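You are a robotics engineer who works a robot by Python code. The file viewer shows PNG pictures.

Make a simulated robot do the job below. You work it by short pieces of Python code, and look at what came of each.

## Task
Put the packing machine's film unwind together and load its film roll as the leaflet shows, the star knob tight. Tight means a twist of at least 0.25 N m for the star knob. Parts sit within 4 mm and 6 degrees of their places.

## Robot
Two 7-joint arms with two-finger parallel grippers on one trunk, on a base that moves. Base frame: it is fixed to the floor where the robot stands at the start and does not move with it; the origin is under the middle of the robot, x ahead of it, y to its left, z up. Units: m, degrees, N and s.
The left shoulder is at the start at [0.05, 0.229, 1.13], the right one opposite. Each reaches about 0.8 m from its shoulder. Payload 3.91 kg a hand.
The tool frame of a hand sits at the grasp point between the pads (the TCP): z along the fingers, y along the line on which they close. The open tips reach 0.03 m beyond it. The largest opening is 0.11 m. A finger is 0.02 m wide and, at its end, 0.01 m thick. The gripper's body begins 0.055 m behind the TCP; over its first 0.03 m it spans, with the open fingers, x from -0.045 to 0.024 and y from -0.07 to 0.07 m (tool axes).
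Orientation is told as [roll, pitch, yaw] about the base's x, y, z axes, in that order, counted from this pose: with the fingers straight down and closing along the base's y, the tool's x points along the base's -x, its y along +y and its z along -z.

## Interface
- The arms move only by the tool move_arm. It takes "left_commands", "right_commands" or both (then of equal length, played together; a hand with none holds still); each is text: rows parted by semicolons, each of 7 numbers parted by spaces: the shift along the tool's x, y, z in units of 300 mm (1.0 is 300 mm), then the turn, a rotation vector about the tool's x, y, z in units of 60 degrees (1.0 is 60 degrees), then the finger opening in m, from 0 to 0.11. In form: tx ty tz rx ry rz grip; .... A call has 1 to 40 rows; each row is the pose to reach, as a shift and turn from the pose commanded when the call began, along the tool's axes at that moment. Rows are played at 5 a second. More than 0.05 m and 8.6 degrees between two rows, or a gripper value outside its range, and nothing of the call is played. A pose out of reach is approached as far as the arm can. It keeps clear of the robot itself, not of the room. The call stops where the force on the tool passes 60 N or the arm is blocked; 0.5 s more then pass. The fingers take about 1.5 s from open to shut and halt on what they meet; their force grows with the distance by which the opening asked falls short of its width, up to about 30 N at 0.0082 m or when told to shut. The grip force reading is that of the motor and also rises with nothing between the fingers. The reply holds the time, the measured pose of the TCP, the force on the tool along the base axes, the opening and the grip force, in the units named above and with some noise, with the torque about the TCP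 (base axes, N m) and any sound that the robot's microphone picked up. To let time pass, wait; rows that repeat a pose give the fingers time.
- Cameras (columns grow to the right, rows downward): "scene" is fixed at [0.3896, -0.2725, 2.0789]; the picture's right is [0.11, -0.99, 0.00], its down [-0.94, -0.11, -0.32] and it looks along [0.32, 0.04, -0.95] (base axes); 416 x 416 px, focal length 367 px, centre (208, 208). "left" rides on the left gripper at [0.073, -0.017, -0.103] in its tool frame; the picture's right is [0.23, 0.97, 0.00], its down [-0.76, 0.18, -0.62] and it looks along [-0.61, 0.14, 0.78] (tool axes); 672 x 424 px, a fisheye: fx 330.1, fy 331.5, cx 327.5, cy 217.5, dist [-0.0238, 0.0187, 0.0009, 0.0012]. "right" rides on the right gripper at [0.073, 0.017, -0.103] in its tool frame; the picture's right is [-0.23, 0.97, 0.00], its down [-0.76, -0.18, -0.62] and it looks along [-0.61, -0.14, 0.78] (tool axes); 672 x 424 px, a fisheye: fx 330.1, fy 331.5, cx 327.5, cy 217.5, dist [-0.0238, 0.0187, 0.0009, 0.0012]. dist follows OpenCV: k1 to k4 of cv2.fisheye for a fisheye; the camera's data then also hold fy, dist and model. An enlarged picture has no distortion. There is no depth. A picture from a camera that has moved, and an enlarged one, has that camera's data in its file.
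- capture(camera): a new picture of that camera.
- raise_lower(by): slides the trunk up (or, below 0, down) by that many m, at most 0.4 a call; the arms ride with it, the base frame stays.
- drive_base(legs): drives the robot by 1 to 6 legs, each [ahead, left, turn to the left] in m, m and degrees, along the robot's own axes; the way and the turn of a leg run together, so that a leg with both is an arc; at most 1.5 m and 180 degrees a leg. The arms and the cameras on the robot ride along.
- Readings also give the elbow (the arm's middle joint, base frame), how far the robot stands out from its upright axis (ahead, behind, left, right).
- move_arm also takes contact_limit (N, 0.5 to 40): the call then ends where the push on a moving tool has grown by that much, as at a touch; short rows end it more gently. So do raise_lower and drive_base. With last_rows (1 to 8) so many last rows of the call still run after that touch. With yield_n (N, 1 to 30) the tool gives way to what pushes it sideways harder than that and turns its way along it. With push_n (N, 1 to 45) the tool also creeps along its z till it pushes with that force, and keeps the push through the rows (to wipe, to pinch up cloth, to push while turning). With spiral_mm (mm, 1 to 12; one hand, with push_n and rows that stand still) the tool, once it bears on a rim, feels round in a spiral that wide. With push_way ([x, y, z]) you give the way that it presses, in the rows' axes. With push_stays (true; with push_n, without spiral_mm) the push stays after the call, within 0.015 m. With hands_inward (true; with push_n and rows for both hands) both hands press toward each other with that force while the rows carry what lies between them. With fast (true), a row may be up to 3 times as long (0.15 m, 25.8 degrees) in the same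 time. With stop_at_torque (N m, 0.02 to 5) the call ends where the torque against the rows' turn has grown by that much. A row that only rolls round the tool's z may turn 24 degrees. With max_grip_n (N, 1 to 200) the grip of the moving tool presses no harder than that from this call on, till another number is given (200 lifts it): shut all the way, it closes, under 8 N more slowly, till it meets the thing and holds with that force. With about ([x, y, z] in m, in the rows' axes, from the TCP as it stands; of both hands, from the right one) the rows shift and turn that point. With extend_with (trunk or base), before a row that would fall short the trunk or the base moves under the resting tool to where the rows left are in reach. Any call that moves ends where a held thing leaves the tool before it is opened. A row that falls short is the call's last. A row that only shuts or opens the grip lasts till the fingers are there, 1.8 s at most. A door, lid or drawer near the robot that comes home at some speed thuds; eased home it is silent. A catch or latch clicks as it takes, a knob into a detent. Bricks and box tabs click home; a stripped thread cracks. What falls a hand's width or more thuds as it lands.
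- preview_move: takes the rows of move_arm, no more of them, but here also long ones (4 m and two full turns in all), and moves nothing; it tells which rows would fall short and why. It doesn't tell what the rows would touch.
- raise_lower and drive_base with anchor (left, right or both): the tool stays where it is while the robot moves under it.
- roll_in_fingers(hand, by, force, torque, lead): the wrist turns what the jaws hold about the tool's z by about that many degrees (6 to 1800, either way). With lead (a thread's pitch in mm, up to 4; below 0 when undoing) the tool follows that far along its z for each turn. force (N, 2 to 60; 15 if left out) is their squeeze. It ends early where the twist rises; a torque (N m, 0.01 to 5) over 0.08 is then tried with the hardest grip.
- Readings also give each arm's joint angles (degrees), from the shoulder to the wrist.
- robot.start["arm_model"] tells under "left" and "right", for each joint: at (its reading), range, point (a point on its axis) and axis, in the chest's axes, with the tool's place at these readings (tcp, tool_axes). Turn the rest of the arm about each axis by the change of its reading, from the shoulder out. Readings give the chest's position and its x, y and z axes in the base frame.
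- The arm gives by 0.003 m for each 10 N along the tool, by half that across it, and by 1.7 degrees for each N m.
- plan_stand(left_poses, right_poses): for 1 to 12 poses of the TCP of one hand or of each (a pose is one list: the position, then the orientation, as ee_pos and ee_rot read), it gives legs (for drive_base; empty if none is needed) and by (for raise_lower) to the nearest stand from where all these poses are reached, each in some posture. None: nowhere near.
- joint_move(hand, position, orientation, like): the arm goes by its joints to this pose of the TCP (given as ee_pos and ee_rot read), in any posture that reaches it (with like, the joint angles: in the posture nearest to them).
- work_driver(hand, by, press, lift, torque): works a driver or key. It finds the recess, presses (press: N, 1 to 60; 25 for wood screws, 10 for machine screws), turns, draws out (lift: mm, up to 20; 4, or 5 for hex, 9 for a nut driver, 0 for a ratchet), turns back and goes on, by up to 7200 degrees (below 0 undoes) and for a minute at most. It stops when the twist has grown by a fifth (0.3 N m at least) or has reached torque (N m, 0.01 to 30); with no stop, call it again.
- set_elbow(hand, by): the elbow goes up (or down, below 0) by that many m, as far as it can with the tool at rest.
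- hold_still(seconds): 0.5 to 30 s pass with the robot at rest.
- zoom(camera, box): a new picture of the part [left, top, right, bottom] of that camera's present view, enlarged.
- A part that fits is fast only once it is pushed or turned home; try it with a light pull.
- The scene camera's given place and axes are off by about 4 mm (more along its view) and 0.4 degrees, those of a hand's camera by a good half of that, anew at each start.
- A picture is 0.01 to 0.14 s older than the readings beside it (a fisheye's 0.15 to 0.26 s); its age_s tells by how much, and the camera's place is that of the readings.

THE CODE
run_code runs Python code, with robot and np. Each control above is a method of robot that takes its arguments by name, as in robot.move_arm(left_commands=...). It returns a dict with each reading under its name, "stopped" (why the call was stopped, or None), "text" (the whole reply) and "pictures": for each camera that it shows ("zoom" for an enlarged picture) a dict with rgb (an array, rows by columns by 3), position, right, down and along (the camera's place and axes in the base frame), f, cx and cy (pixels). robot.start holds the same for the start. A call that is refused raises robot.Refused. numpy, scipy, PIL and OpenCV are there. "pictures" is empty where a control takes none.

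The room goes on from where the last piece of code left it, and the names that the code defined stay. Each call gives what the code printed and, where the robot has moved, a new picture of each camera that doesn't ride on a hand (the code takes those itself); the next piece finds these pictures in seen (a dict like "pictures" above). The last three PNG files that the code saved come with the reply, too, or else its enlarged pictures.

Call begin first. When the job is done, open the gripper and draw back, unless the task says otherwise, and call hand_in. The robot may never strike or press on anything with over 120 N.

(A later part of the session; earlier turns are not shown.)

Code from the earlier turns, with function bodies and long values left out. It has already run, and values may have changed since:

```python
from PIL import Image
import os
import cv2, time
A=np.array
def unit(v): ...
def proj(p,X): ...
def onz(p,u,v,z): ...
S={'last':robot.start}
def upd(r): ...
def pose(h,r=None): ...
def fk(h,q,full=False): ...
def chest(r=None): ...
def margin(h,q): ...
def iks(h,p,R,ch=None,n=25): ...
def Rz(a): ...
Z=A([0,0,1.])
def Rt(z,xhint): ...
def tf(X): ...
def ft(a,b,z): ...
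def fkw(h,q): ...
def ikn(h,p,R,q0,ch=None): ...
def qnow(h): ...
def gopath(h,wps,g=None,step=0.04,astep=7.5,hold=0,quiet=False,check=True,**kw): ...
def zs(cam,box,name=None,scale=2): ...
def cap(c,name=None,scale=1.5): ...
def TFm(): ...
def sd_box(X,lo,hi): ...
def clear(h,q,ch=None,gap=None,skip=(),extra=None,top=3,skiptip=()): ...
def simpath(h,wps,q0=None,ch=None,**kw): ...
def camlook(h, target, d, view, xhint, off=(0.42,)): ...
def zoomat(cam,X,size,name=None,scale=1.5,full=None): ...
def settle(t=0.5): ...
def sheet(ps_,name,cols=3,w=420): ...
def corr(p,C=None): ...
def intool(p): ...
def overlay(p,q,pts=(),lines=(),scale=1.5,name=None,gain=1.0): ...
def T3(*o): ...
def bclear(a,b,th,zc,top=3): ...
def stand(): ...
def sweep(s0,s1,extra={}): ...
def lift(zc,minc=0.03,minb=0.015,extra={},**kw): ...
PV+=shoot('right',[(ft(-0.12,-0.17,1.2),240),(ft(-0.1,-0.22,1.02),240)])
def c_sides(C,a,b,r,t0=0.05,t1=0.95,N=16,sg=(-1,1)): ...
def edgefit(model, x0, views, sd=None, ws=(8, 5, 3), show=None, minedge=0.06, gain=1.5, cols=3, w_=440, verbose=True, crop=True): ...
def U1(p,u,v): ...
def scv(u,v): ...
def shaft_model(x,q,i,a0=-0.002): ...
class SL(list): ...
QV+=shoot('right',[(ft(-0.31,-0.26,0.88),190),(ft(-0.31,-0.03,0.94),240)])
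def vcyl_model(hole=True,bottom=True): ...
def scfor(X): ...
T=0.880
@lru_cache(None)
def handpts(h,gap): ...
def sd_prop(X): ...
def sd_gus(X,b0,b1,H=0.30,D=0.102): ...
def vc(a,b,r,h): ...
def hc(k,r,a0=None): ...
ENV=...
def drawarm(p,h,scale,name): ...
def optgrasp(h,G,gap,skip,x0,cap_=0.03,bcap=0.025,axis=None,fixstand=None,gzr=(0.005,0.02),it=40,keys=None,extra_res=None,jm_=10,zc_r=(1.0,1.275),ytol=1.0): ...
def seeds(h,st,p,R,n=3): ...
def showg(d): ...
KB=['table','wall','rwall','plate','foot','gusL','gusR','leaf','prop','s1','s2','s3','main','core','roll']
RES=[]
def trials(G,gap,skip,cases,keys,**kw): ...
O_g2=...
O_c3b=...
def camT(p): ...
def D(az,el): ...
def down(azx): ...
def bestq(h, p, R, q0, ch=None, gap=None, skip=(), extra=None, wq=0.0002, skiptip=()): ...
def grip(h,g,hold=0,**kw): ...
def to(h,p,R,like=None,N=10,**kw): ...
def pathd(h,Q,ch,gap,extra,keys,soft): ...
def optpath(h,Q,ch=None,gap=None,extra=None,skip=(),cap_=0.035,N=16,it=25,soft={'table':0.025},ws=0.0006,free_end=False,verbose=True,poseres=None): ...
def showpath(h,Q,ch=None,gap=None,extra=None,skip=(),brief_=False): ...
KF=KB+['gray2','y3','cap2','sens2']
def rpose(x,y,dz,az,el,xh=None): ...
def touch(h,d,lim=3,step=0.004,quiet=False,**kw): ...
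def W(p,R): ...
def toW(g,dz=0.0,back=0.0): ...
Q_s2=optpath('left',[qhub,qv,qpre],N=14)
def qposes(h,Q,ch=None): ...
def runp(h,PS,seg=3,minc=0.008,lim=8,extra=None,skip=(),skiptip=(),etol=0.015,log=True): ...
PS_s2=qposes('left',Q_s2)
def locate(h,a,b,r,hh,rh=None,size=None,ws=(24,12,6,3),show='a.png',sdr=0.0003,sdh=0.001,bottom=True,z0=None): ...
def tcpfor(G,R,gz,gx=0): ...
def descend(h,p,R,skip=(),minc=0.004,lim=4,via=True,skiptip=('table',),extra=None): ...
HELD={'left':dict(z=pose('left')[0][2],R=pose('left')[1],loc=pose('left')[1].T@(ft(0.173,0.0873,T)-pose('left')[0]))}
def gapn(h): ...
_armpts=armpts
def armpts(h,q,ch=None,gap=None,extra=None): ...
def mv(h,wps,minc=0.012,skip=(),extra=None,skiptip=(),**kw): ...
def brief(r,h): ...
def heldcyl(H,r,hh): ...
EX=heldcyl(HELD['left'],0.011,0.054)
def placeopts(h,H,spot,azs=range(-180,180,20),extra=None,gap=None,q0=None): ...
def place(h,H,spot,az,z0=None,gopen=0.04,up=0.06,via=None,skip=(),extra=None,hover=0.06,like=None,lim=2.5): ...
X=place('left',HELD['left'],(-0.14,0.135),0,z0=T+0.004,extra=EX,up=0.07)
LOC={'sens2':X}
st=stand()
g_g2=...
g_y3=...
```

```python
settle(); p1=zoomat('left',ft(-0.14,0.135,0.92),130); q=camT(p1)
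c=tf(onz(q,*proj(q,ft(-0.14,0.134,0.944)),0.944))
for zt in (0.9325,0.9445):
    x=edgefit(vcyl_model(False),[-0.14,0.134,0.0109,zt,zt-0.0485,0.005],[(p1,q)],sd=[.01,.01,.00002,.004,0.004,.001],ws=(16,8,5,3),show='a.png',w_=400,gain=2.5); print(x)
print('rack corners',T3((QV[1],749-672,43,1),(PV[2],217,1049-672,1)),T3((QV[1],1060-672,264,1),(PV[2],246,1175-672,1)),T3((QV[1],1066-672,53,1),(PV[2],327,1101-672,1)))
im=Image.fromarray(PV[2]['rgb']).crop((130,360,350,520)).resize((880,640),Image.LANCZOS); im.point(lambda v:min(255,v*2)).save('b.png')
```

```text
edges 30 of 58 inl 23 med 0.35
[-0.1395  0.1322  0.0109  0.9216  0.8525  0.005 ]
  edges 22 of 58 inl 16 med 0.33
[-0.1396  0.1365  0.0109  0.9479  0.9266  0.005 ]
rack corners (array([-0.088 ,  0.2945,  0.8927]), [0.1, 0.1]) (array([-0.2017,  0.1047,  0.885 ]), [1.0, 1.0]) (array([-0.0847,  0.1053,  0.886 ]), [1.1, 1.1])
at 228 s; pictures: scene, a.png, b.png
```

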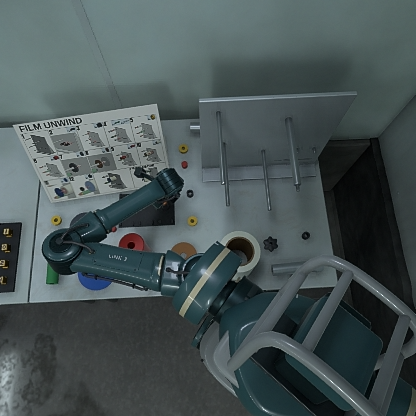

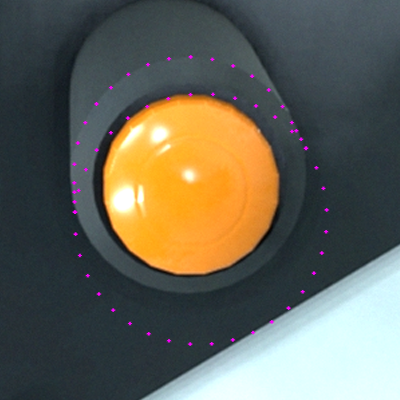

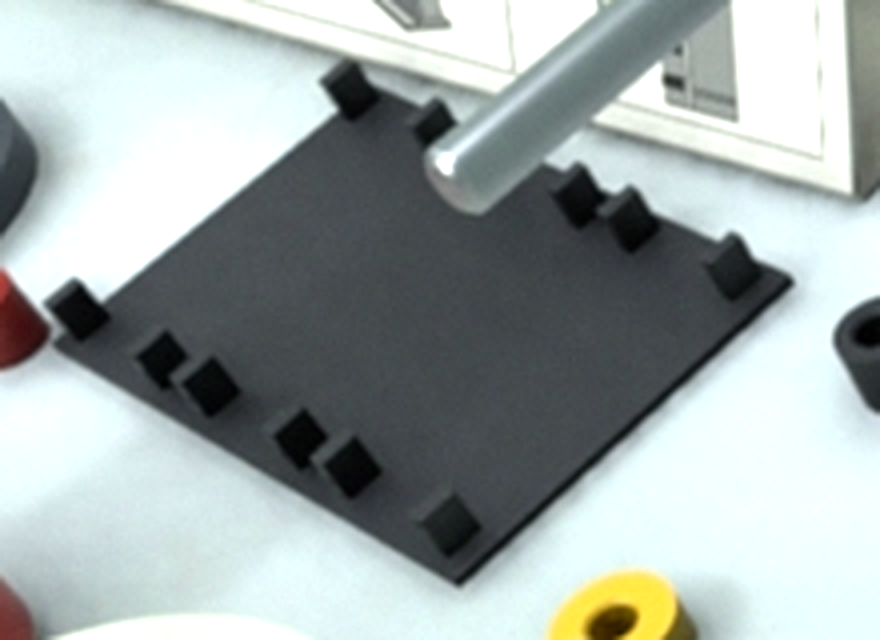

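```python
import glob
fs=sorted(glob.glob('*_zoom.png'),key=os.path.getmtime); print(fs[-6:])
p2=zoomat('left',pose('left')[0],260); q=intool(p2); H=HELD['left']; u=H['R'].T@Z
for s in (0,0.006,0.012):
    c=H['loc']+u*(0.0485-s); print(s,proj(q,c)*0.7,0.0109*q['f']/((c-q['position'])@q['along'])*0.7)
```

```text
[]
0 [254.2519 235.2803] 46.47471723419722
0.006 [252.1019 227.2707] 44.465769458358785
0.012 [250.13   219.9249] 42.62330543184956
at 228 s; pictures: 391_zoom.png
```

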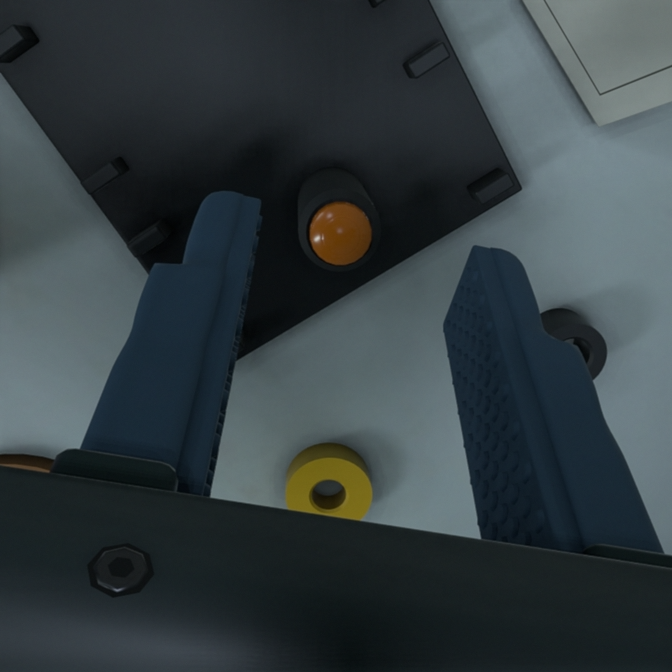

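```python
R=pose('left')[1]; descend('left',tcpfor([-0.1398,0.1345,T+0.004+0.034],R,0.014),R,skip=('sens2',),skiptip=('rack','table'),minc=0.002)
ims=[]
def snap(h,size=200): return zoomat(h,pose(h)[0]+pose(h)[1][:,2]*0.015,size)
ims.append(snap('left'))
grip('left',0.0,hold=1,max_grip_n=20); ims.append(snap('left'))
for i in range(2): settle(); brief(S['last'],'left')
ims.append(snap('left'))
touch('left',[0,0,0.012],lim=6); settle(); ims.append(snap('left'))
sheet(ims,'a.png',4,330)
```

```text
[232.1] l [-0.1405  0.13    0.9326] F[ 0.9  0.1 -0.5] M[0.01 0.01 0.  ] gap0.0399 gf0.1 q[  83  112 -118  128 -128   68  114] 
     clear [(0.0515, 'sp1', 'tip'), (0.0586, 'leaf', 'tip')]
[233.5] l [-0.1406  0.13    0.9327] F[-0.3  0.8  0. ] M[-0.   -0.02  0.  ] gap0.0206 gf16.9 q[  83  112 -118  128 -128   68  114] 
[234.0] l [-0.1406  0.13    0.9327] F[-0.1 -0.9 -0.1] M[ 0.03 -0.01 -0.03] gap0.0206 gf17.0 q[  83  112 -118  128 -128   68  114] 
[234.5] l [-0.1406  0.13    0.9327] F[ 0.8 -0.5 -0.2] M[ 0.01 -0.01  0.  ] gap0.0206 gf17.5 q[  83  112 -118  128 -128   68  114] 
[235.5] l [-0.1426  0.1305  0.9412] F[-0.7 -0.2 -0.1] M[0.   0.   0.03] gap0.0206 gf17.3 q[  83  113 -116  129 -126   70  113]
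at 236 s; pictures: scene, a.png
```

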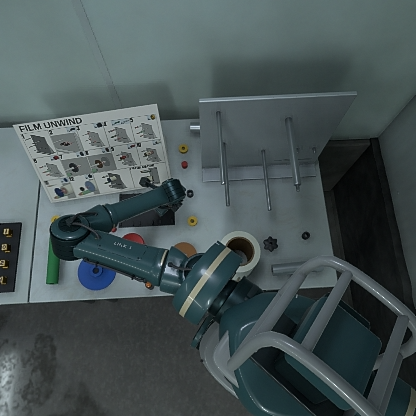

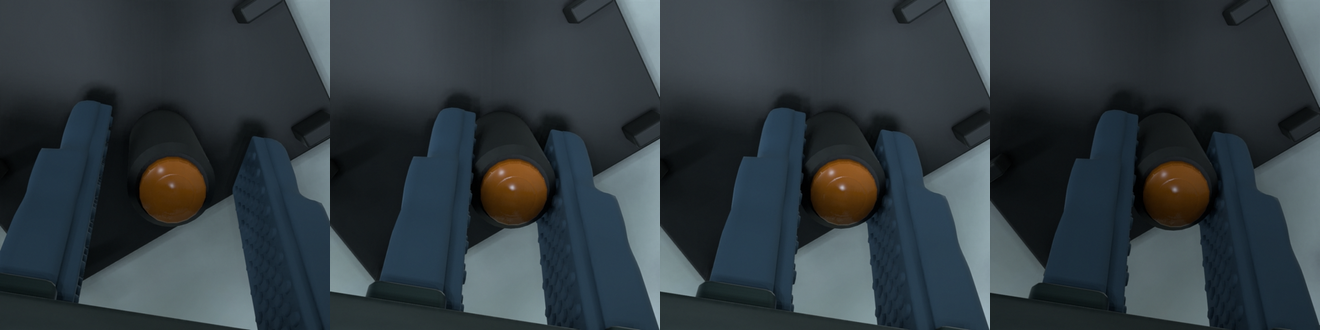

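```python
r=touch('left',[0,0,-0.02],lim=3,step=0.002); grip('left',0.045,hold=1); touch('left',[0,0,0.08],lim=5,step=0.005)
mv('left',(ft(-0.11,0.13,1.15),Rt(D(10,-70),Z)),quiet=True); lift(1.276); st=stand()
g_y3=optgrasp('left',[0.080,0.069,T+0.008],0.048,('y3','sens2'),np.r_[st,g_y3['q']],keys=KF,fixstand=st,gzr=(0.012,0.022)); showg(g_y3)
qpre,ok=ikn('left',*toW(g_y3,0.035),g_y3['q']); print(ok,qpre,clear('left',qpre))
Q_y3=optpath('left',[qnow('left'),Q_s2[3],Q_s2[7],Q_s2[9]+A([0,0,0,0,0,0,-50]),qpre],N=16,gap=0.048,it=40)
```

```text
[238.0] l [-0.1414  0.1308  0.9318] F[-1.   0.5  1. ] M[-0.   -0.03 -0.01] gap0.0206 gf17.3 q[  82  112 -117  128 -128   68  114] STOP stopped in row 8 (left hand): the force on the tool changed by as much as was asked; the commanded pose now li
[239.0] l [-0.1417  0.1296  0.9322] F[ 0.7  0.5 -1.2] M[ 0.03 -0.    0.01] gap0.0445 gf0.2 q[  83  112 -117  128 -128   68  114] 
[242.7] l [-0.1416  0.1294  1.0131] F[-0.4  0.4 -0.5] M[0.01 0.02 0.03] gap0.0445 gf0.0 q[  84  119 -100  134 -115   81  105] 
stand [ -0.6211  -0.1244 -39.746    1.2731] None sweep ((0.0672, 'rwall', 'elbow', 'right'), (0.0589, 'top', 'thigh'))
0.0249 st [ -0.621  -0.124 -39.746   1.273] q [  85.4   62.7 -125.2   52.5  -70.6   66.6  -29.6] z [-0.1   0.13 -0.99] x [ 0.56 -0.81 -0.16] g [0.    0.001 0.024] [(0.0152, 'gusL', 'wrist'), (0.021, 'prop', 'fore'), (0.0261, 'plate', 'fore'), (0.0307, 'leaf', 'fore')] (np.float64(0.06), 'top')
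True [  91.9653   65.7387 -125.8297   57.0685  -73.9578   70.8364  -27.6336] [(0.018, 'gusL', 'body'), (0.0226, 'prop', 'body'), (0.025, 'y3', 'tip')]
0 [-0.111  0.132  1.176] z [ 0.3  0.1 -0.9] x [0.9 0.2 0.3] [ 88 124 -71 131 -94  91  56] 0.106 s1 body
1 [-0.073  0.122  1.183] z [ 0.4 -0.  -0.9] x [0.9 0.1 0.4] [ 91 119 -73 124 -94  89  50] 0.092 plate body
2 [-0.037  0.112  1.191] z [ 0.4 -0.1 -0.9] x [0.9 0.1 0.4] [ 94 114 -75 117 -94  86  45] 0.068 plate body
3 [-0.003  0.102  1.198] z [ 0.4 -0.2 -0.9] x [0.9 0.  0.4] [ 97 110 -77 110 -94  83  39] 0.051 plate body
4 [0.028 0.093 1.203] z [ 0.4 -0.2 -0.9] x [ 0.9 -0.   0.5] [ 99 105 -79 104 -94  81  33] 0.044 plate body
5 [0.056 0.083 1.204] z [ 0.5 -0.2 -0.9] x [ 0.9 -0.1  0.5] [101 101 -82  98 -94  79  28] 0.038 leaf tip
6 [0.08  0.074 1.199] z [ 0.4 -0.3 -0.9] x [ 0.9 -0.1  0.5] [103  97 -85  92 -93  77  22] 0.034 leaf tip
7 [0.097 0.064 1.186] z [ 0.4 -0.3 -0.9] x [ 0.8 -0.2  0.5] [104  93 -88  87 -92  75  16] 0.035 plate body
8 [0.111 0.054 1.168] z [ 0.4 -0.2 -0.9] x [ 0.8 -0.3  0.4] [104  89 -92  82 -91  74  11] 0.036 plate body
9 [0.121 0.046 1.147] z [ 0.3 -0.2 -0.9] x [ 0.8 -0.4  0.4] [104  86 -97  78 -90  73   5] 0.037 plate body
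10 [0.129 0.039 1.127] z [ 0.3 -0.2 -0.9] x [ 0.8 -0.5  0.4] [ 104   82 -101   74  -88   72   -1] 0.038 plate wrist
11 [0.134 0.033 1.107] z [ 0.3 -0.2 -0.9] x [ 0.8 -0.6  0.3] [ 104   79 -105   70  -86   72   -6] 0.038 plate wrist
12 [0.138 0.029 1.086] z [ 0.2 -0.1 -1. ] x [ 0.7 -0.6  0.3] [ 103   75 -109   66  -84   71  -12] 0.037 wall cam
13 [0.137 0.029 1.058] z [ 0.2 -0.1 -1. ] x [ 0.7 -0.7  0.2] [ 102   72 -114   62  -81   70  -17] 0.034 wall cam
14 [0.128 0.041 1.018] z [ 0.1 -0.  -1. ] x [ 0.6 -0.8  0.1] [  99   69 -119   58  -78   70  -22] 0.031 gusL body
15 [0.083 0.066 0.947] z [-0.1  0.1 -1. ] x [ 0.6 -0.8 -0.2] [  92   66 -126   57  -74   71  -28] 0.015 gusL body
at 245 s; pictures: scene
```

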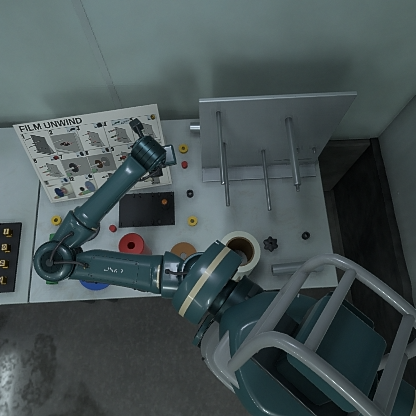

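```python
PS_y3=qposes('left',Q_y3); runp('left',PS_y3[1:],seg=3)
x=locate('left',0.080,0.069,0.0158,0.012,0.0065)
```

```text
2 [-0.004  0.103  1.196] (0.0517, 'plate', 'body') zc 1.274  elbow [ 0.006  0.    -0.015]->[ 0.003 -0.     0.002]
5 [0.079 0.075 1.201] (0.0343, 'plate', 'body') zc 1.274 
8 [0.121 0.046 1.149] (0.0378, 'plate', 'body') zc 1.274 
[263.6] l [0.1374 0.0294 1.0764] F[ 0.4 -0.2 -1.1] M[0.02 0.02 0.01] gap0.0445 gf0.1 q[ 86  76 -86  67 -90  74 -10] STOP stopped in row 6 (right hand): the arm was blocked; the commanded pose is now the measured one the trunk leant on something, up to 72 N hardest press of base, trunk or arm so far: 71 N
Traceback (most recent call last):
  File "code77", line 2, in <module>
    PS_y3=qposes('left',Q_y3); runp('left',PS_y3[1:],seg=3)
                               ~~~~^^^^^^^^^^^^^^^^^^^^^^^^
  File "code66", line 10, in runp
    if r['stopped']: brief(r,h); raise RuntimeError('stopped')
                                 ^^^^^^^^^^^^^^^^^^^^^^^^^^^^^
RuntimeError: stopped
at 264 s; hardest press of base, trunk or arm so far: 71 N; pictures: scene
```

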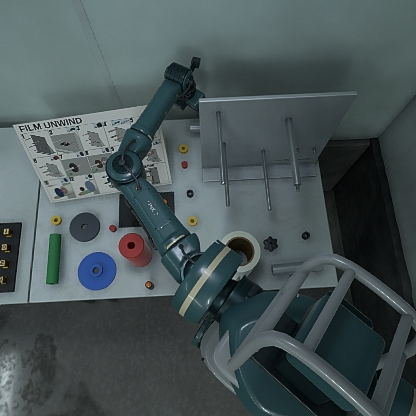

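```python
print(S['last']['text']); print(stand(),bclear(*stand()))
r=settle(); print(r['text'].split('stands out')[1])
zs('scene',[150,230,336,416],'a.png',2); cap('right','b.png',1.2)
```

```text
clock: 263.6
left_ee_pos: [1.0656, -0.1395, 1.0764]
left_ee_rot: [-2.2, 15.0, 148.6]
left_ft_force: [0.4, -0.1, -1.1]
left_moment: [0.02, 0.02, 0.01]
left_finger_gap: 0.0445
left_finger_force: 0.1
left_joint angles: [85.8, 76.5, -86.5, 66.7, -90.1, 74.0, -10.4]
left_elbow: [0.7312, -0.0335, 1.2627]
right_ee_pos: [0.6088, -0.7525, 1.4584]
right_ee_rot: [-0.7, 80.0, -176.5]
right_ft_force: [0.4, -0.4, -0.2]
right_moment: [0.02, -0.01, -0.03]
right_finger_gap: 0.0396
right_finger_force: 0.1
right_joint angles: [98.7, 62.4, -44.4, 129.0, -101.2, 64.0, 42.5]
right_elbow: [0.2642, -0.947, 1.3086]
left joints allow a turn about the tool's z of: [160.0, -180.0]
the trunk leant on something, up to 72 N
trunk travel left (down, up): [-0.49, 0.013]
robot x, y, heading: [0.3407, -0.4157, -30.8]
stands out: [0.551, 0.295, 0.657, 0.568]
chest position: [0.3427, -0.4133, 1.2696]
chest axes: [[0.8617, -0.5075, 0.0003], [0.5075, 0.8617, 0.0], [-0.0003, 0.0001, 1.0]]
hardest press of base, trunk or arm so far: 71 N
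stops so far: 2
stopped in row 6 (right hand): the arm was blocked; the commanded pose is now the measured one
[ -0.6201  -0.1246 -39.746    1.2696] [(0.0591, 'top', 'thigh'), (0.0636, 'apron', 'thigh'), (0.0973, 's1', 'shoulder')]
: [0.551, 0.295, 0.657, 0.568]
chest position: [0.3425, -0.4134, 1.2693]
chest axes: [[0.8617, -0.5075, 0.0001], [0.5075, 0.8617, 0.0], [-0.0001, 0.0, 1.0]]
hardest press of base, trunk or arm so far: 71 N
stops so far: 2
at 264 s; hardest press of base, trunk or arm so far: 71 N; pictures: scene, a.png, b.png
```

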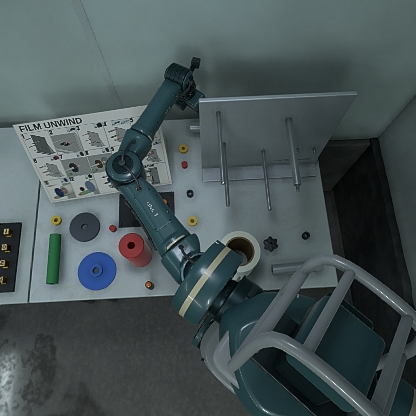

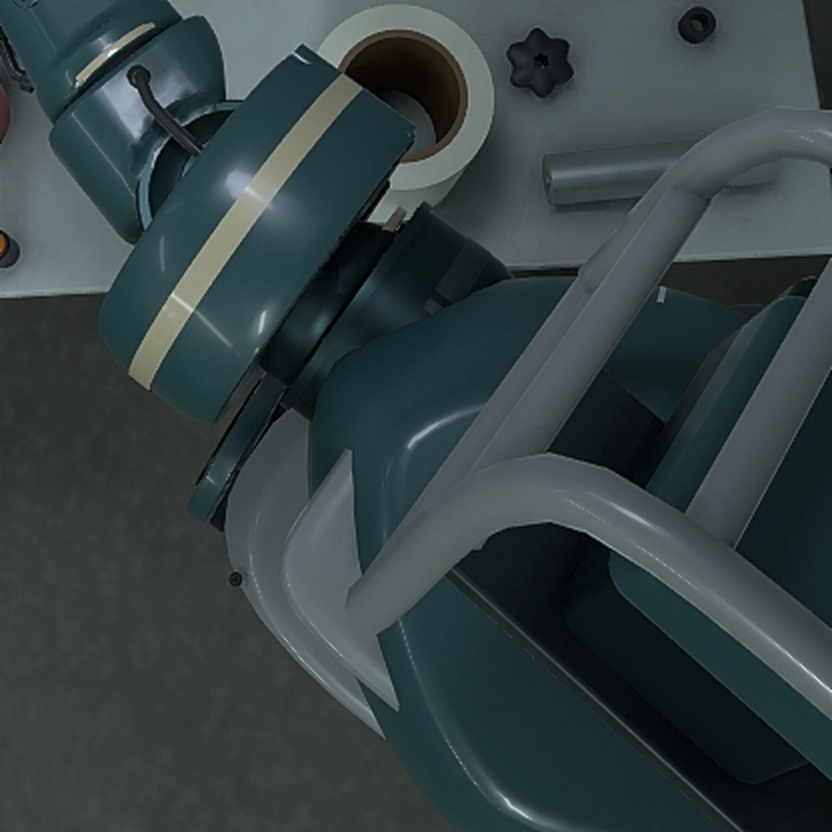

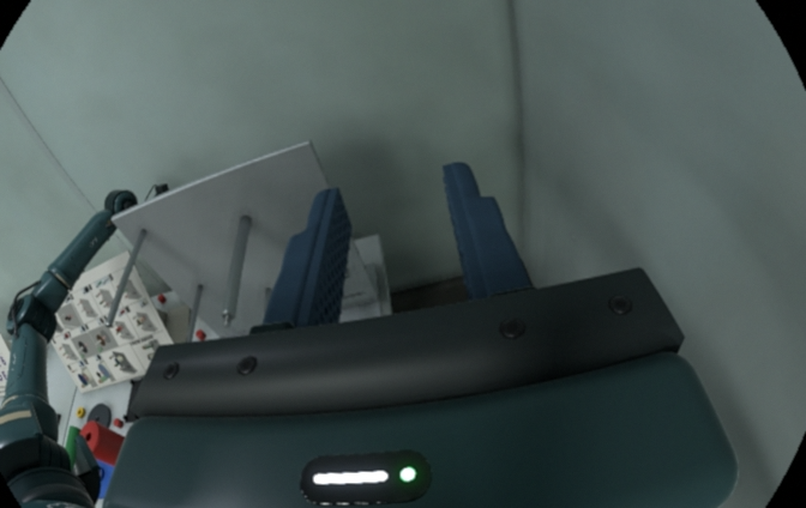

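```python
def drv(a=None,b=None,th=None,minc=0.03,minb=0.02,extra={},**kw):
    s0=stand(); s1=s0.copy()
    if a is not None: s1[0]=a
    if b is not None: s1[1]=b
    s2=s1.copy()
    if th is not None: s2[2]=th
    w1=sweep(s0,s1,extra); w2=sweep(s1,s2,extra); w=(min(w1[0],w2[0]),min(w1[1],w2[1]))
    if (w[0][0]<minc and 'anchor' not in kw) or w[1][0]<minb: print('SWEEP?',w); raise RuntimeError('sweep')
    d=Rz(-s0[2])@A([*(s1-s0)[:2],0]); legs=[]
    if np.hypot(d[0],d[1])>0.003: legs.append([float(d[0]),float(d[1]),0.0])
    if abs(s2[2]-s0[2])>0.7: legs.append([0.0,0.0,float(s2[2]-s0[2])])
    if not legs: return
    r=upd(robot.drive_base(legs=legs,**kw)); print('stand',stand(),r['stopped'],'sweep',w,[l for l in r['text'].split('\n') if not l.startswith(('left','right','clock','trunk travel','robot x','stands out','chest','stop','hardest'))])
    if r['stopped']: raise RuntimeError('drive stopped')
    return r
s0=stand(); print(sweep(s0,s0+A([-0.025,0,0,0])))
drv(a=s0[0]-0.025,anchor='left'); brief(S['last'],'left'); print(clear('left',qnow('left')))
v=camlook('right',ft(-0.47,-0.02,0.85),0.52,D(92,-48),Z); print(tf(v[0]))
for o in iks('right',*v)[:4]: print(round(o[0]),o[1].round(),clear('right',o[1],top=1))
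```

```text
((0.022, 'plate', 'wrist', 'left'), (0.0593, 'top', 'thigh'))
stand [ -0.644   -0.1243 -39.7539   1.2686] None sweep ((0.022, 'plate', 'wrist', 'left'), (0.0593, 'top', 'thigh')) []
[265.6] l [0.1375 0.029  1.0765] F[-0.4  1.1 -0.7] M[0.01 0.01 0.01] gap0.0445 gf0.0 q[ 86  71 -86  57 -89  74 -16]  hardest press of base, trunk or arm so far: 71 N
[(0.0367, 'wall', 'cam'), (0.04, 'plate', 'fore'), (0.0411, 'gusL', 'body')]
[-0.4691 -0.3156  1.1207]
19 [ 53.  45. -60. 125. -61.  71. -59.] [(0.0904, 'rwall', 'elbow')]
19 [ 42.  38. -46. 125. 113. -81. 126.] [(0.1145, 'rwall', 'elbow')]
19 [ 37.  33. -40. 125. 110. -87. 128.] [(0.1333, 'rwall', 'elbow')]
19 [ 89.  49. -99. 125. 141. -52. 103.] [(0.0622, 'rwall', 'elbow')]
at 266 s; hardest press of base, trunk or arm so far: 71 N; pictures: scene
```

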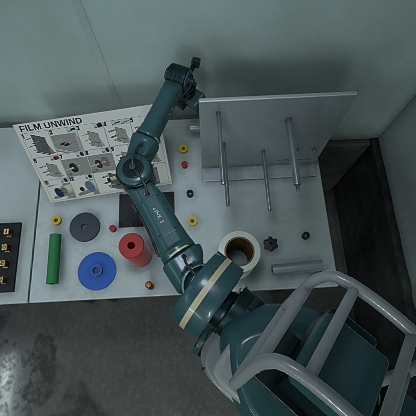

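```python
v=camlook('right',ft(-0.49,-0.02,0.84),0.60,D(97,-45),Z); print(tf(v[0]))
to('right',*v,like=[60,45,-55,120,-65,70,-50],minc=0.04); settle()
pw=zoomat('right',ft(-0.49,-0.02,0.80),280,'a.png',1.4); print(stand()); pw_st=stand()
```

```text
[-0.4547 -0.3842  1.1515]
[270.1] r [-0.4565 -0.3814  1.1511] F[-0.6  0.7 -0.4] M[-0.03  0.01 -0.01] gap0.0396 gf0.0 q[ 57  45 -55 112 -49  85 -70]  hardest press of base, trunk or arm so far: 71 N
     clear [(0.0834, 'rwall', 'elbow'), (0.226, 'gray1', 'tip')]
[ -0.6438  -0.126  -39.749    1.2725]
at 271 s; hardest press of base, trunk or arm so far: 71 N; pictures: scene, a.png
```

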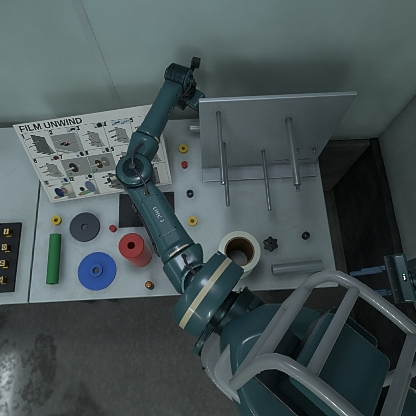

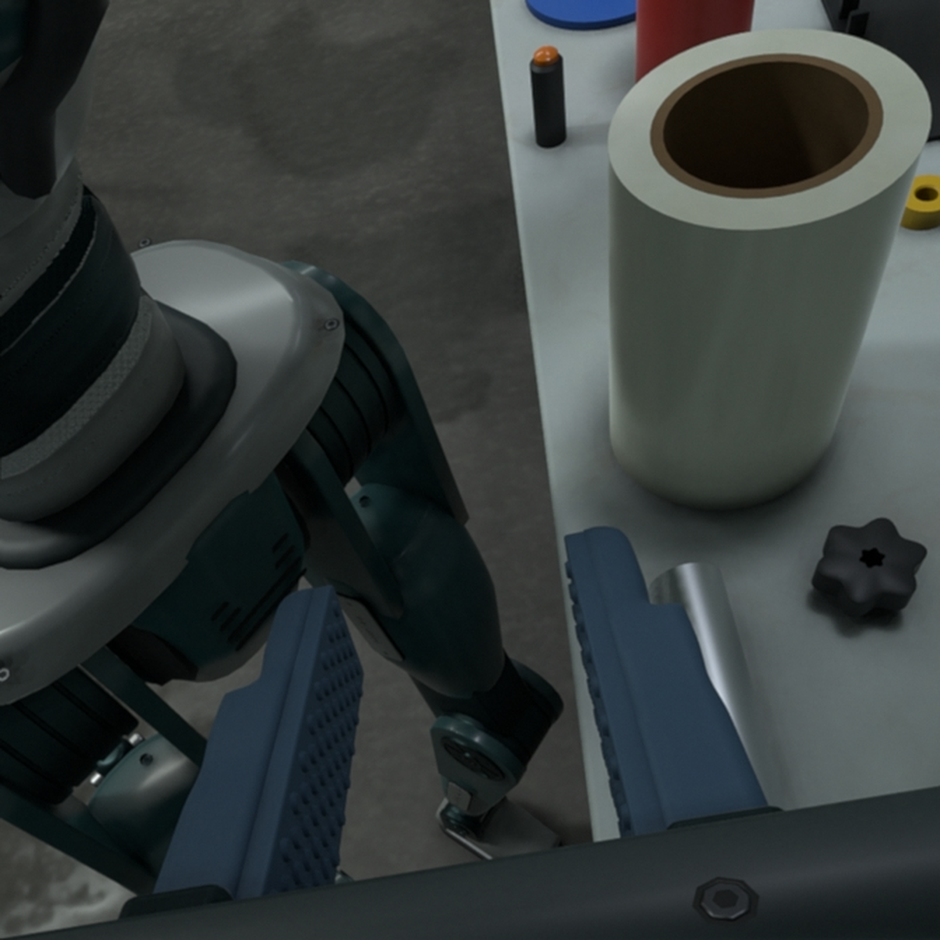

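```python
def brief(r,h):
    t=r['text'].split('\n'); extra=[l for l in t if not any(l.startswith(k) for k in ('left_','right_','clock','trunk travel','robot x','stands out','chest','left joints','right joints','stopped','stops so far','hardest press of base, trunk or arm so far: 71'))]
    p=tf(r[h+'_ee_pos']); st=r['stopped']
    print(f"[{r.get('clock')}] {h[0]} {p} F{(A(r[h+'_ft_force'])@TFm()).round(1)} M{(A(r[h+'_moment'])@TFm()).round(2)} gap{r[h+'_finger_gap']} gf{r[h+'_finger_force']} q{A(r[h+'_joint angles']).round().astype(int)} zc{r['chest position'][2]:.3f}",('STOP '+st[:100]) if st else '',*extra)
lift(1.24,anchor='both'); st=stand(); print(clear('left',qnow('left')),clear('right',qnow('right')))
g_y3=optgrasp('left',[0.080,0.069,T+0.008],0.045,('y3','sens2'),np.r_[st,g_y3['q']],keys=KF,fixstand=st,gzr=(0.012,0.022)); showg(g_y3)
qpre,ok=ikn('left',*toW(g_y3,0.035),g_y3['q']); print(ok,qpre,clear('left',qpre))
Q_y3b=optpath('left',[qnow('left'),qpre],N=7,gap=0.045,it=30)
```

```text
stand [ -0.6441  -0.1252 -39.749    1.2393] None sweep ((9,), (0.0814, 'apron', 'thigh'))
[(0.0369, 'wall', 'cam'), (0.0391, 'plate', 'fore'), (0.0409, 'gusL', 'body')] [(0.0783, 'rwall', 'elbow'), (0.2268, 'gray1', 'tip'), (0.238, 'main', 'tip')]
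0.0256 st [ -0.644  -0.125 -39.749   1.239] q [  93.7   59.5 -137.    47.3  -60.8   67.4  -35.3] z [-0.08  0.11 -0.99] x [ 0.57 -0.81 -0.14] g [-0.     0.001  0.024] [(0.0146, 'gusL', 'wrist'), (0.0207, 'prop', 'fore'), (0.0224, 'plate', 'fore'), (0.0307, 'leaf', 'fore')] (np.float64(0.082), 'apron')
True [ 100.8926   61.8035 -138.3603   51.2666  -64.1099   71.1556  -33.4498] [(0.0205, 'gusL', 'body'), (0.0208, 'prop', 'body'), (0.0251, 'y3', 'tip')]
0 [0.137 0.029 1.076] z [ 0.2 -0.1 -1. ] x [ 0.7 -0.6  0.3] [ 90  71 -85  56 -91  79 -16] 0.037 wall cam
1 [0.137 0.025 1.067] z [ 0.2 -0.1 -1. ] x [ 0.7 -0.7  0.2] [ 94  70 -93  55 -87  77 -19] 0.036 wall cam
2 [0.138 0.024 1.058] z [ 0.2 -0.1 -1. ] x [ 0.7 -0.7  0.2] [  97   69 -101   53  -82   75  -22] 0.035 wall cam
3 [0.139 0.028 1.047] z [ 0.2 -0.1 -1. ] x [ 0.7 -0.7  0.2] [ 101   67 -110   51  -78   74  -25] 0.034 wall cam
4 [0.134 0.04  1.026] z [ 0.1 -0.1 -1. ] x [ 0.6 -0.8  0.1] [ 102   66 -119   50  -74   72  -28] 0.031 gusL body
5 [0.121 0.056 0.995] z [ 0.1  0.  -1. ] x [ 0.6 -0.8  0. ] [ 103   64 -128   49  -69   71  -31] 0.028 gusL body
6 [0.082 0.067 0.946] z [-0.1  0.1 -1. ] x [ 0.6 -0.8 -0.1] [ 101   62 -138   51  -64   71  -33] 0.018 gusL body
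at 272 s; hardest press of base, trunk or arm so far: 71 N; pictures: scene
```

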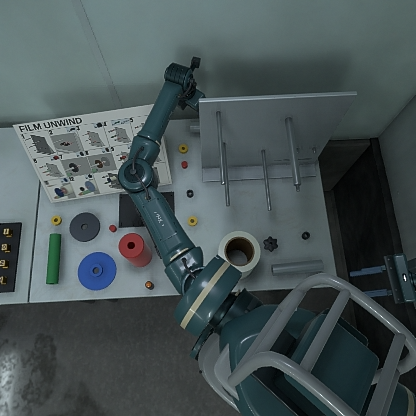

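```python
PS_y3b=qposes('left',Q_y3b); runp('left',PS_y3b[1:],seg=1,etol=0.012)
x=locate('left',0.080,0.069,0.0158,0.012,0.0065)
```

```text
0 [0.136 0.024 1.066] (0.0364, 'plate', 'fore') zc 1.239 
1 [0.139 0.024 1.057] (0.0338, 'wall', 'cam') zc 1.24  elbow [-0.     0.001  0.013]->[0.002 0.003 0.011]
2 [0.139 0.028 1.049] (0.0337, 'gusL', 'body') zc 1.24  elbow [ 0.002 -0.004  0.019]->[-0.    -0.001 -0.   ]
3 [0.136 0.041 1.026] (0.0341, 'wall', 'cam') zc 1.24 
4 [0.119 0.055 0.996] (0.0303, 'gusL', 'body') zc 1.238  elbow [ 0.005 -0.01   0.018]->[ 0.    -0.005 -0.002]
5 [0.083 0.068 0.943] (0.0197, 'prop', 'body') zc 1.245  elbow [ 0.005 -0.01   0.014]->[ 0.    -0.005  0.011]
[285.5] l [0.0826 0.0678 0.9429] F[-1.   0.5 -1.2] M[ 0.01 -0.05 -0.02] gap0.0445 gf0.0 q[  94   63 -126   50  -71   73  -33] zc1.245 
  edges 51 of 74 inl 48 med 0.12
  located [0.08   0.0683 0.0159 0.8925 0.88   0.0067]
at 286 s; hardest press of base, trunk or arm so far: 71 N; pictures: scene, a.png
```

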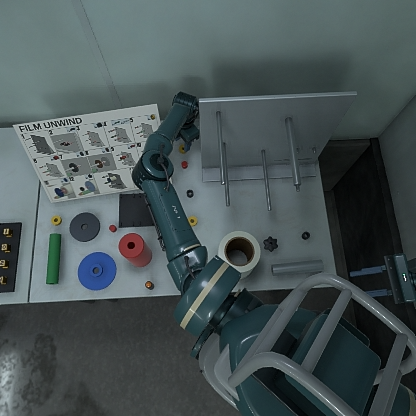

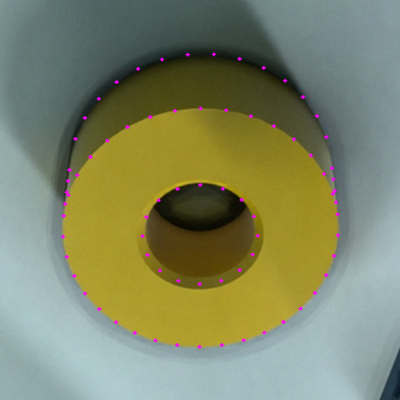

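```python
def lowtcp(a,b,R,zg,z0=None,clr=0.002,gx=0.0):
    # TCP such that the part's axis at height zg lies on the tool's z axis and the tips are clr above z0
    z0=T if z0 is None else z0; drop=0.03*-R[2,2]+0.01*abs(R[2,0]); zt=z0+clr+drop; gz=(zt-zg)/-R[2,2]
    return tcpfor([a,b,zg],R,gz,gx),gz
def close_lift(h,a,b,z0=None,up=0.02,force=20,name='a.png',size=200):
    z0=T if z0 is None else z0
    ims=[snap(h,size)]; grip(h,0.0,hold=1,max_grip_n=force); settle(); p,R=pose(h); g0=gapn(h)
    H=dict(R=R,loc=R.T@(ft(a,b,z0)-p)); ims.append(snap(h,size))
    r=touch(h,[0,0,up],lim=25,step=0.005,quiet=True); r=settle(1.0); brief(r,h); ims.append(snap(h,size)); HELD[h]=H
    print('  gap',g0,'->',gapn(h),'loc',H['loc'])
    if name: sheet(ims,name,3,330)
    return H
Rg=TFm()@g_y3['R']; p,gz=lowtcp(x[0],x[1],Rg,T+0.008); print(gz)
descend('left',p,Rg,skip=('y3',)); H=close_lift('left',x[0],x[1],up=0.03)
```

```text
0.025337415667050465
[288.1] l [0.0811 0.0644 0.9124] F[-0.4  0.3  0. ] M[ 0.02 -0.    0.  ] gap0.0445 gf0.0 q[  89   62 -125   49  -70   70  -33] zc1.239 
     clear [(0.0118, 'gusL', 'wrist'), (0.0189, 'prop', 'fore')]
[289.1] l [0.0812 0.0643 0.9123] F[ 0.7  0.7 -0.3] M[ 0.01 -0.01  0.02] gap0.031 gf17.6 q[  89   62 -125   49  -70   70  -33] zc1.239 
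[292.3] l [0.0824 0.0644 0.9429] F[-0.3  0.5  0.2] M[-0.02  0.01 -0.04] gap0.031 gf17.9 q[  92   65 -121   52  -74   75  -31] zc1.242 
  gap 0.031 -> 0.031 loc [ 0.0006 -0.0013  0.0325]
at 292 s; hardest press of base, trunk or arm so far: 71 N; pictures: scene, a.png
```

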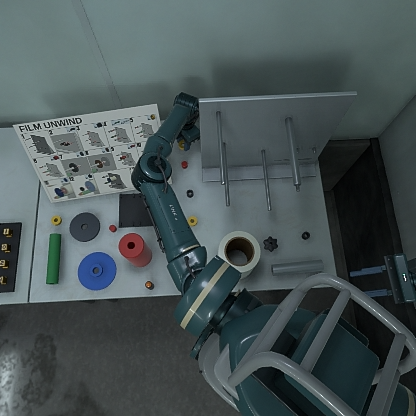

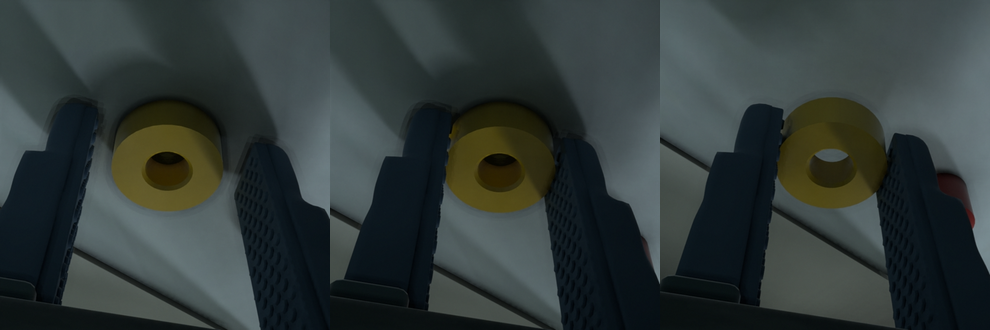

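```python
del ENV['y3']; EX=([H['loc']+(H['R'].T@Z)*0.006],0.017)
runp('left',PS_y3b[-2::-1],seg=3,extra=EX,etol=1,log=False)
runp('left',PS_y3[10::-1],seg=3,extra=EX,etol=1)
for o in placeopts('left',H,(-0.14,0.21),range(0,121,30),gap=0.045): print('  ',o)
```

```text
[299.7] l [0.1363 0.03   1.0716] F[ 0.1 -0.1 -0.7] M[ 0.02 -0.    0.  ] gap0.031 gf17.9 q[ 107   71 -113   58  -80   72  -15] zc1.242 
2 [0.111 0.054 1.169] (0.0358, 'plate', 'body') zc 1.242 
5 [0.055 0.084 1.204] (0.0384, 'plate', 'body') zc 1.236 
8 [-0.037  0.112  1.191] (0.0676, 'plate', 'body') zc 1.243 
10 [-0.111  0.132  1.175] (0.0925, 'core', 'elbow') zc 1.242 
[315.6] l [-0.1111  0.1319  1.1754] F[ 0.2 -0.2  0.2] M[ 0.03 -0.   -0.03] gap0.031 gf18.0 q[ 117  115  -84  124 -100  110   53] zc1.242 
   (0, (-0.0025, 'rack', 'tip'), 23, array([ 106.,  119., -124.,  106., -107.,   80.,  -23.]))
   (30, (-0.0025, 'rack', 'tip'), 22, array([ 109.,  119., -125.,  102., -103.,   82.,    3.]))
   (60, (-0.0025, 'rack', 'tip'), 22, array([ 111.,  120., -125.,  100., -100.,   83.,   28.]))
   (90, (-0.0025, 'rack', 'tip'), 22, array([ 115.,  124., -125.,   99.,  -99.,   83.,   55.]))
   (120, (-0.0026, 'rack', 'tip'), 22, array([ 111.,  125., -123.,  100.,  -97.,   78.,   83.]))
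at 316 s; hardest press of base, trunk or arm so far: 71 N; pictures: scene
```

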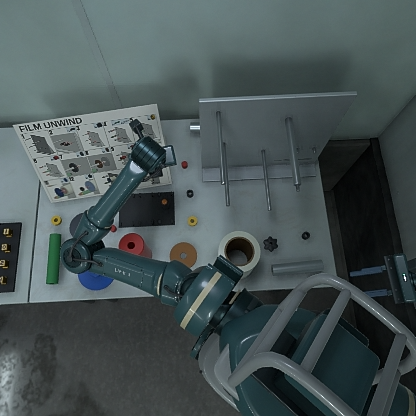

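```python
def place(h,H,spot,az,z0=None,gopen=0.04,up=0.06,via=None,skip=(),extra=None,hover=0.05,like=None,lim=3):
    z0=T if z0 is None else z0
    R=Rz(az)@H['R']; p=ft(spot[0],spot[1],z0)-R@H['loc']
    if like is not None: to(h,p+Z*hover,R,like=like,extra=extra,quiet=True)
    else: mv(h,(via or [])+[(p+Z*hover,R)],extra=extra,quiet=True)
    settle()
    r=mv(h,(p-Z*0.008,R),minc=-0.009,skip=skip,quiet=True,step=0.004,contact_limit=lim); brief(r,h)
    X=tf(pose(h)[0]+pose(h)[1]@H['loc']); print('  base at',X)
    if not r['stopped'] or abs(X[2]-z0)>0.003: raise RuntimeError('touch?')
    grip(h,gopen,hold=1); settle(); touch(h,[0,0,up],lim=6,step=0.005); return X
X=place('left',H,(-0.14,0.205),55,z0=T+0.0035,extra=EX,up=0.10,gopen=0.045)
ENV['y3']=vc(X[0],X[1],0.016,0.016); LOC['y3']=X
zoomat('left',ft(*X),260,'a.png',0.6)
def fixa(a0,zmax=1.24): return lambda p,R,q,st:[3*max(0,st[0]-a0),3*max(0,st[3]-zmax)]
KF=KB+['gray2','cap2']
for a0 in (-0.645,-0.63):
    print(a0)
    d=optgrasp('left',[[0.1615,0.02,T+0.016],[0.158,-0.04,T+0.016]],0.05,('gray2',),np.r_[a0,0,-60,1.2,O_g2[2]['q']],keys=KF,axis=unit([0.008,0.158,0]),gzr=(0.005,0.013),extra_res=fixa(a0)); showg(d); g_g2=d if a0==-0.645 else g_g2
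    d=optgrasp('left',[0.175,0.249,T+0.011],0.036,(),np.r_[a0,-0.1,-60,1.16,O_c3b[3]['q']],keys=KF,extra_res=fixa(a0)); showg(d)
    d=optgrasp('left',[0.1454,-0.198,T+0.012],0.038,('gray2',),np.r_[a0,0.05,-70,1.15,RES[3][1]['q']],keys=KF,extra_res=fixa(a0)); showg(d)
```

```text
[321.3] l [-0.1375  0.2024  0.9163] F[-0.3  0.   0.9] M[-0.01  0.   -0.01] gap0.031 gf17.7 q[  99  116 -120  101  -95   77   27] zc1.241 STOP stopped in row 15 (left hand): the force on the tool changed by as much as was asked; the commanded 
  base at [-0.1417  0.2039  0.884 ]
[322.1] l [-0.1376  0.2025  0.9163] F[ 0.6  0.  -0.3] M[0.03 0.02 0.03] gap0.0451 gf0.0 q[  99  116 -120  101  -95   77   27] zc1.241 
[327.0] l [-0.1373  0.2016  1.0168] F[0.  0.2 0.1] M[ 0.   -0.05  0.01] gap0.0451 gf0.1 q[ 100  120 -102  107  -92   95   27] zc1.247 
-0.645
0.0146 st [ -0.645   0.078 -80.853   1.222] q [  89.6   92.3 -127.3   40.4  -59.6   66.7  -70.4] z [ 0.  0. -1.] x [-0.05 -1.   -0.  ] g [ 0.    -0.     0.015] [(0.025, 'wall', 'body'), (0.0254, 'gusL', 'body'), (0.0276, 'prop', 'fore'), (0.029, 'plate', 'fore')] (np.float64(0.028), 'top')
0.0681 st [ -0.644   0.006 -76.753   1.159] q [  51.7   83.2 -137.    17.7  -60.3   72.9  104.7] z [-0.02  0.79 -0.62] x [-0.01  0.62  0.79] g [-0.002 -0.     0.022] [(-0.0012, 'prop', 'body'), (0.0093, 'wall', 'body'), (0.014, 'leaf', 'fore'), (0.0154, 'plate', 'fore')] (np.float64(0.025), 'roll')
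0.0558 st [ -0.642   0.111 -78.412   1.121] q [ 72.5  83.  -98.6  40.4 -10.9  55.1 -88.9] z [-0.04 -0.82 -0.57] x [-0.03 -0.57  0.82] g [-0.001  0.     0.022] [(-0.0033, 'gusL', 'fore'), (0.0101, 'prop', 'fore'), (0.0111, 'plate', 'fore'), (0.0217, 'table', 'plug')] (np.float64(0.027), 'core')
-0.63
0.0306 st [ -0.624   0.049 -65.987   1.239] q [  87.7   73.9 -124.7   45.9  -70.1   67.2  -58. ] z [ 0.02  0.13 -0.99] x [-0.05 -0.99 -0.13] g [ 0.001 -0.002  0.015] [(0.0185, 'gusL', 'fore'), (0.0259, 'plate', 'fore'), (0.0274, 'wall', 'body'), (0.0371, 'prop', 'fore')] (np.float64(0.026), 'top')
0.068 st [ -0.63   -0.085 -63.281   1.161] q [  67.4   76.8 -133.3   17.8  -81.1   73.3  104.1] z [-0.02  0.78 -0.62] x [-0.02  0.62  0.78] g [-0.002 -0.     0.022] [(-0.0008, 'prop', 'body'), (0.0086, 'wall', 'body'), (0.0143, 'leaf', 'fore'), (0.0146, 'plate', 'fore')] (np.float64(0.025), 'roll')
0.0496 st [ -0.627   0.103 -78.536   1.127] q [  77.4   82.8 -107.5   39.4   -6.7   60.2  -94.3] z [-0.12 -0.81 -0.57] x [-0.08 -0.57  0.82] g [-0.001 -0.     0.022] [(0.0, 'gusL', 'fore'), (0.0113, 'prop', 'fore'), (0.0135, 'plate', 'fore'), (0.0222, 'table', 'plug')] (np.float64(0.025), 'core')
at 327 s; hardest press of base, trunk or arm so far: 71 N; pictures: scene, a.png
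```

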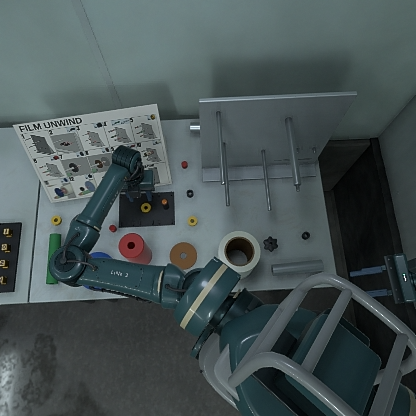

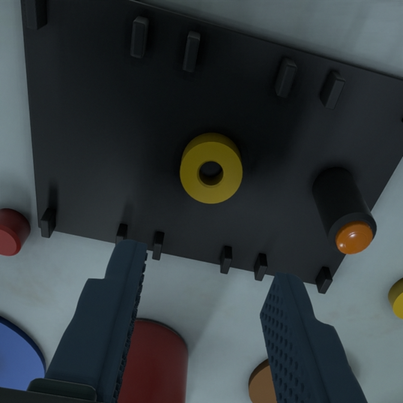

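```python
import re, json
s0=stand(); seen_=set(); t0=time.time()
for h in ('left','right'):
  for b in (-0.55,-0.3,0.1,0.3):
    for a in (0.12,0.2,0.28):
        r=robot.plan_stand(**{h+'_poses':[[float(v) for v in ft(a,b,0.92)]+[0,0,9]]})
        if r.get('legs') is None: print(h,a,b,None,end=' | '); continue
        s=s0.copy()
        for lg in r['legs']: s[:2]+=(Rz(s[2])@A([lg[0],lg[1],0]))[:2]; s[2]+=lg[2]
        s[3]+=r['by']; print(h,a,b,s.round(3),bclear(*s,top=1)[0],'leg',round(np.hypot(s[0]+0.375,s[1]+0.355),2),'drum',round(np.hypot(s[0]+1.036,s[1]+0.468),2))
print(time.time()-t0)
```

```text
left 0.12 -0.55 None | left 0.2 -0.55 None | left 0.28 -0.55 None | left 0.12 -0.3 [ -0.643  -0.125 -69.749   1.147] (-0.0092, 'legR', 'shin') leg 0.35 drum 0.52
left 0.2 -0.3 None | left 0.28 -0.3 None | left 0.12 0.1 [ -0.643  -0.125 -54.749   1.147] (0.0107, 'roll', 'shoulder') leg 0.35 drum 0.52
left 0.2 0.1 None | left 0.28 0.1 None | left 0.12 0.3 [ -0.624   0.249 -69.749   0.947] (-0.0656, 'sens1', 'shoulder') leg 0.65 drum 0.83
left 0.2 0.3 None | left 0.28 0.3 None | right 0.12 -0.55 None | right 0.2 -0.55 None | right 0.28 -0.55 None | right 0.12 -0.3 [-0.643 -0.125 50.251  1.147] (0.0295, 'roll', 'shoulder') leg 0.35 drum 0.52
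right 0.2 -0.3 None | right 0.28 -0.3 None | right 0.12 0.1 None | right 0.2 0.1 None | right 0.28 0.1 None | right 0.12 0.3 None | right 0.2 0.3 None | right 0.28 0.3 None | 12.329368591308594
at 327 s; hardest press of base, trunk or arm so far: 71 N; pictures: scene
```

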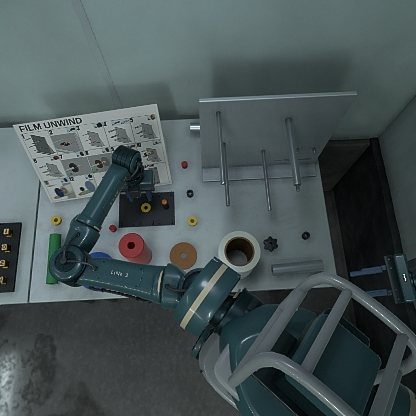

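```python
mv('left',(ft(-0.13,0.18,1.10),pose('left')[1]),quiet=True)
P=fkw('left',qnow('left'))[2]; Wp=P[5]; uf=unit(P[4]-Wp); cp,cR=chest(); AXw=(cR@fk('left',qnow('left'),True)[3].T).T
v=camlook('right',Wp+uf*0.08,0.60,unit(Wp+uf*0.08-ft(-0.36,-0.42,1.36)),Z); print(tf(v[0]))
to('right',*v,minc=0.04); settle()
P=fkw('left',qnow('left'))[2]; Wp=P[5]+pose('left')[0]-fkw('left',qnow('left'))[0]
ims=[]
for cam,size in (('scene',110),('right',170)):
    p=zoomat(cam,Wp+uf*0.09,size); q=corr(p); L=[]
    for r_ in (0.03,0.04): L.append(c_sides(q['position'],Wp-uf*0.04,Wp+uf*0.3,r_,0,1,35)[0])
    w=unit(np.cross(uf,q['position']-Wp)); print(cam,'width dir . axis6',w@AXw[5])
    ims.append(overlay(p,q,[Wp,Wp+uf*0.1,Wp+uf*0.2],L,scale=672/p['rgb'].shape[0],gain=1.8))
Image.fromarray(np.hstack(ims)).save('a.png')
```

```text
[-0.3161 -0.238   1.2985]
[330.8] r [-0.316  -0.2377  1.2991] F[ 0.3 -0.1 -0.6] M[ 0.01 -0.    0.  ] gap0.0396 gf0.1 q[ 61  17 -54 111 -52  35 -46] zc1.247 
     clear [(0.1109, 'main', 'finger'), (0.1387, 'rwall', 'elbow')]
scene width dir . axis6 0.8770553913798813
right width dir . axis6 0.031898694943029354
at 331 s; hardest press of base, trunk or arm so far: 71 N; pictures: scene, a.png
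```

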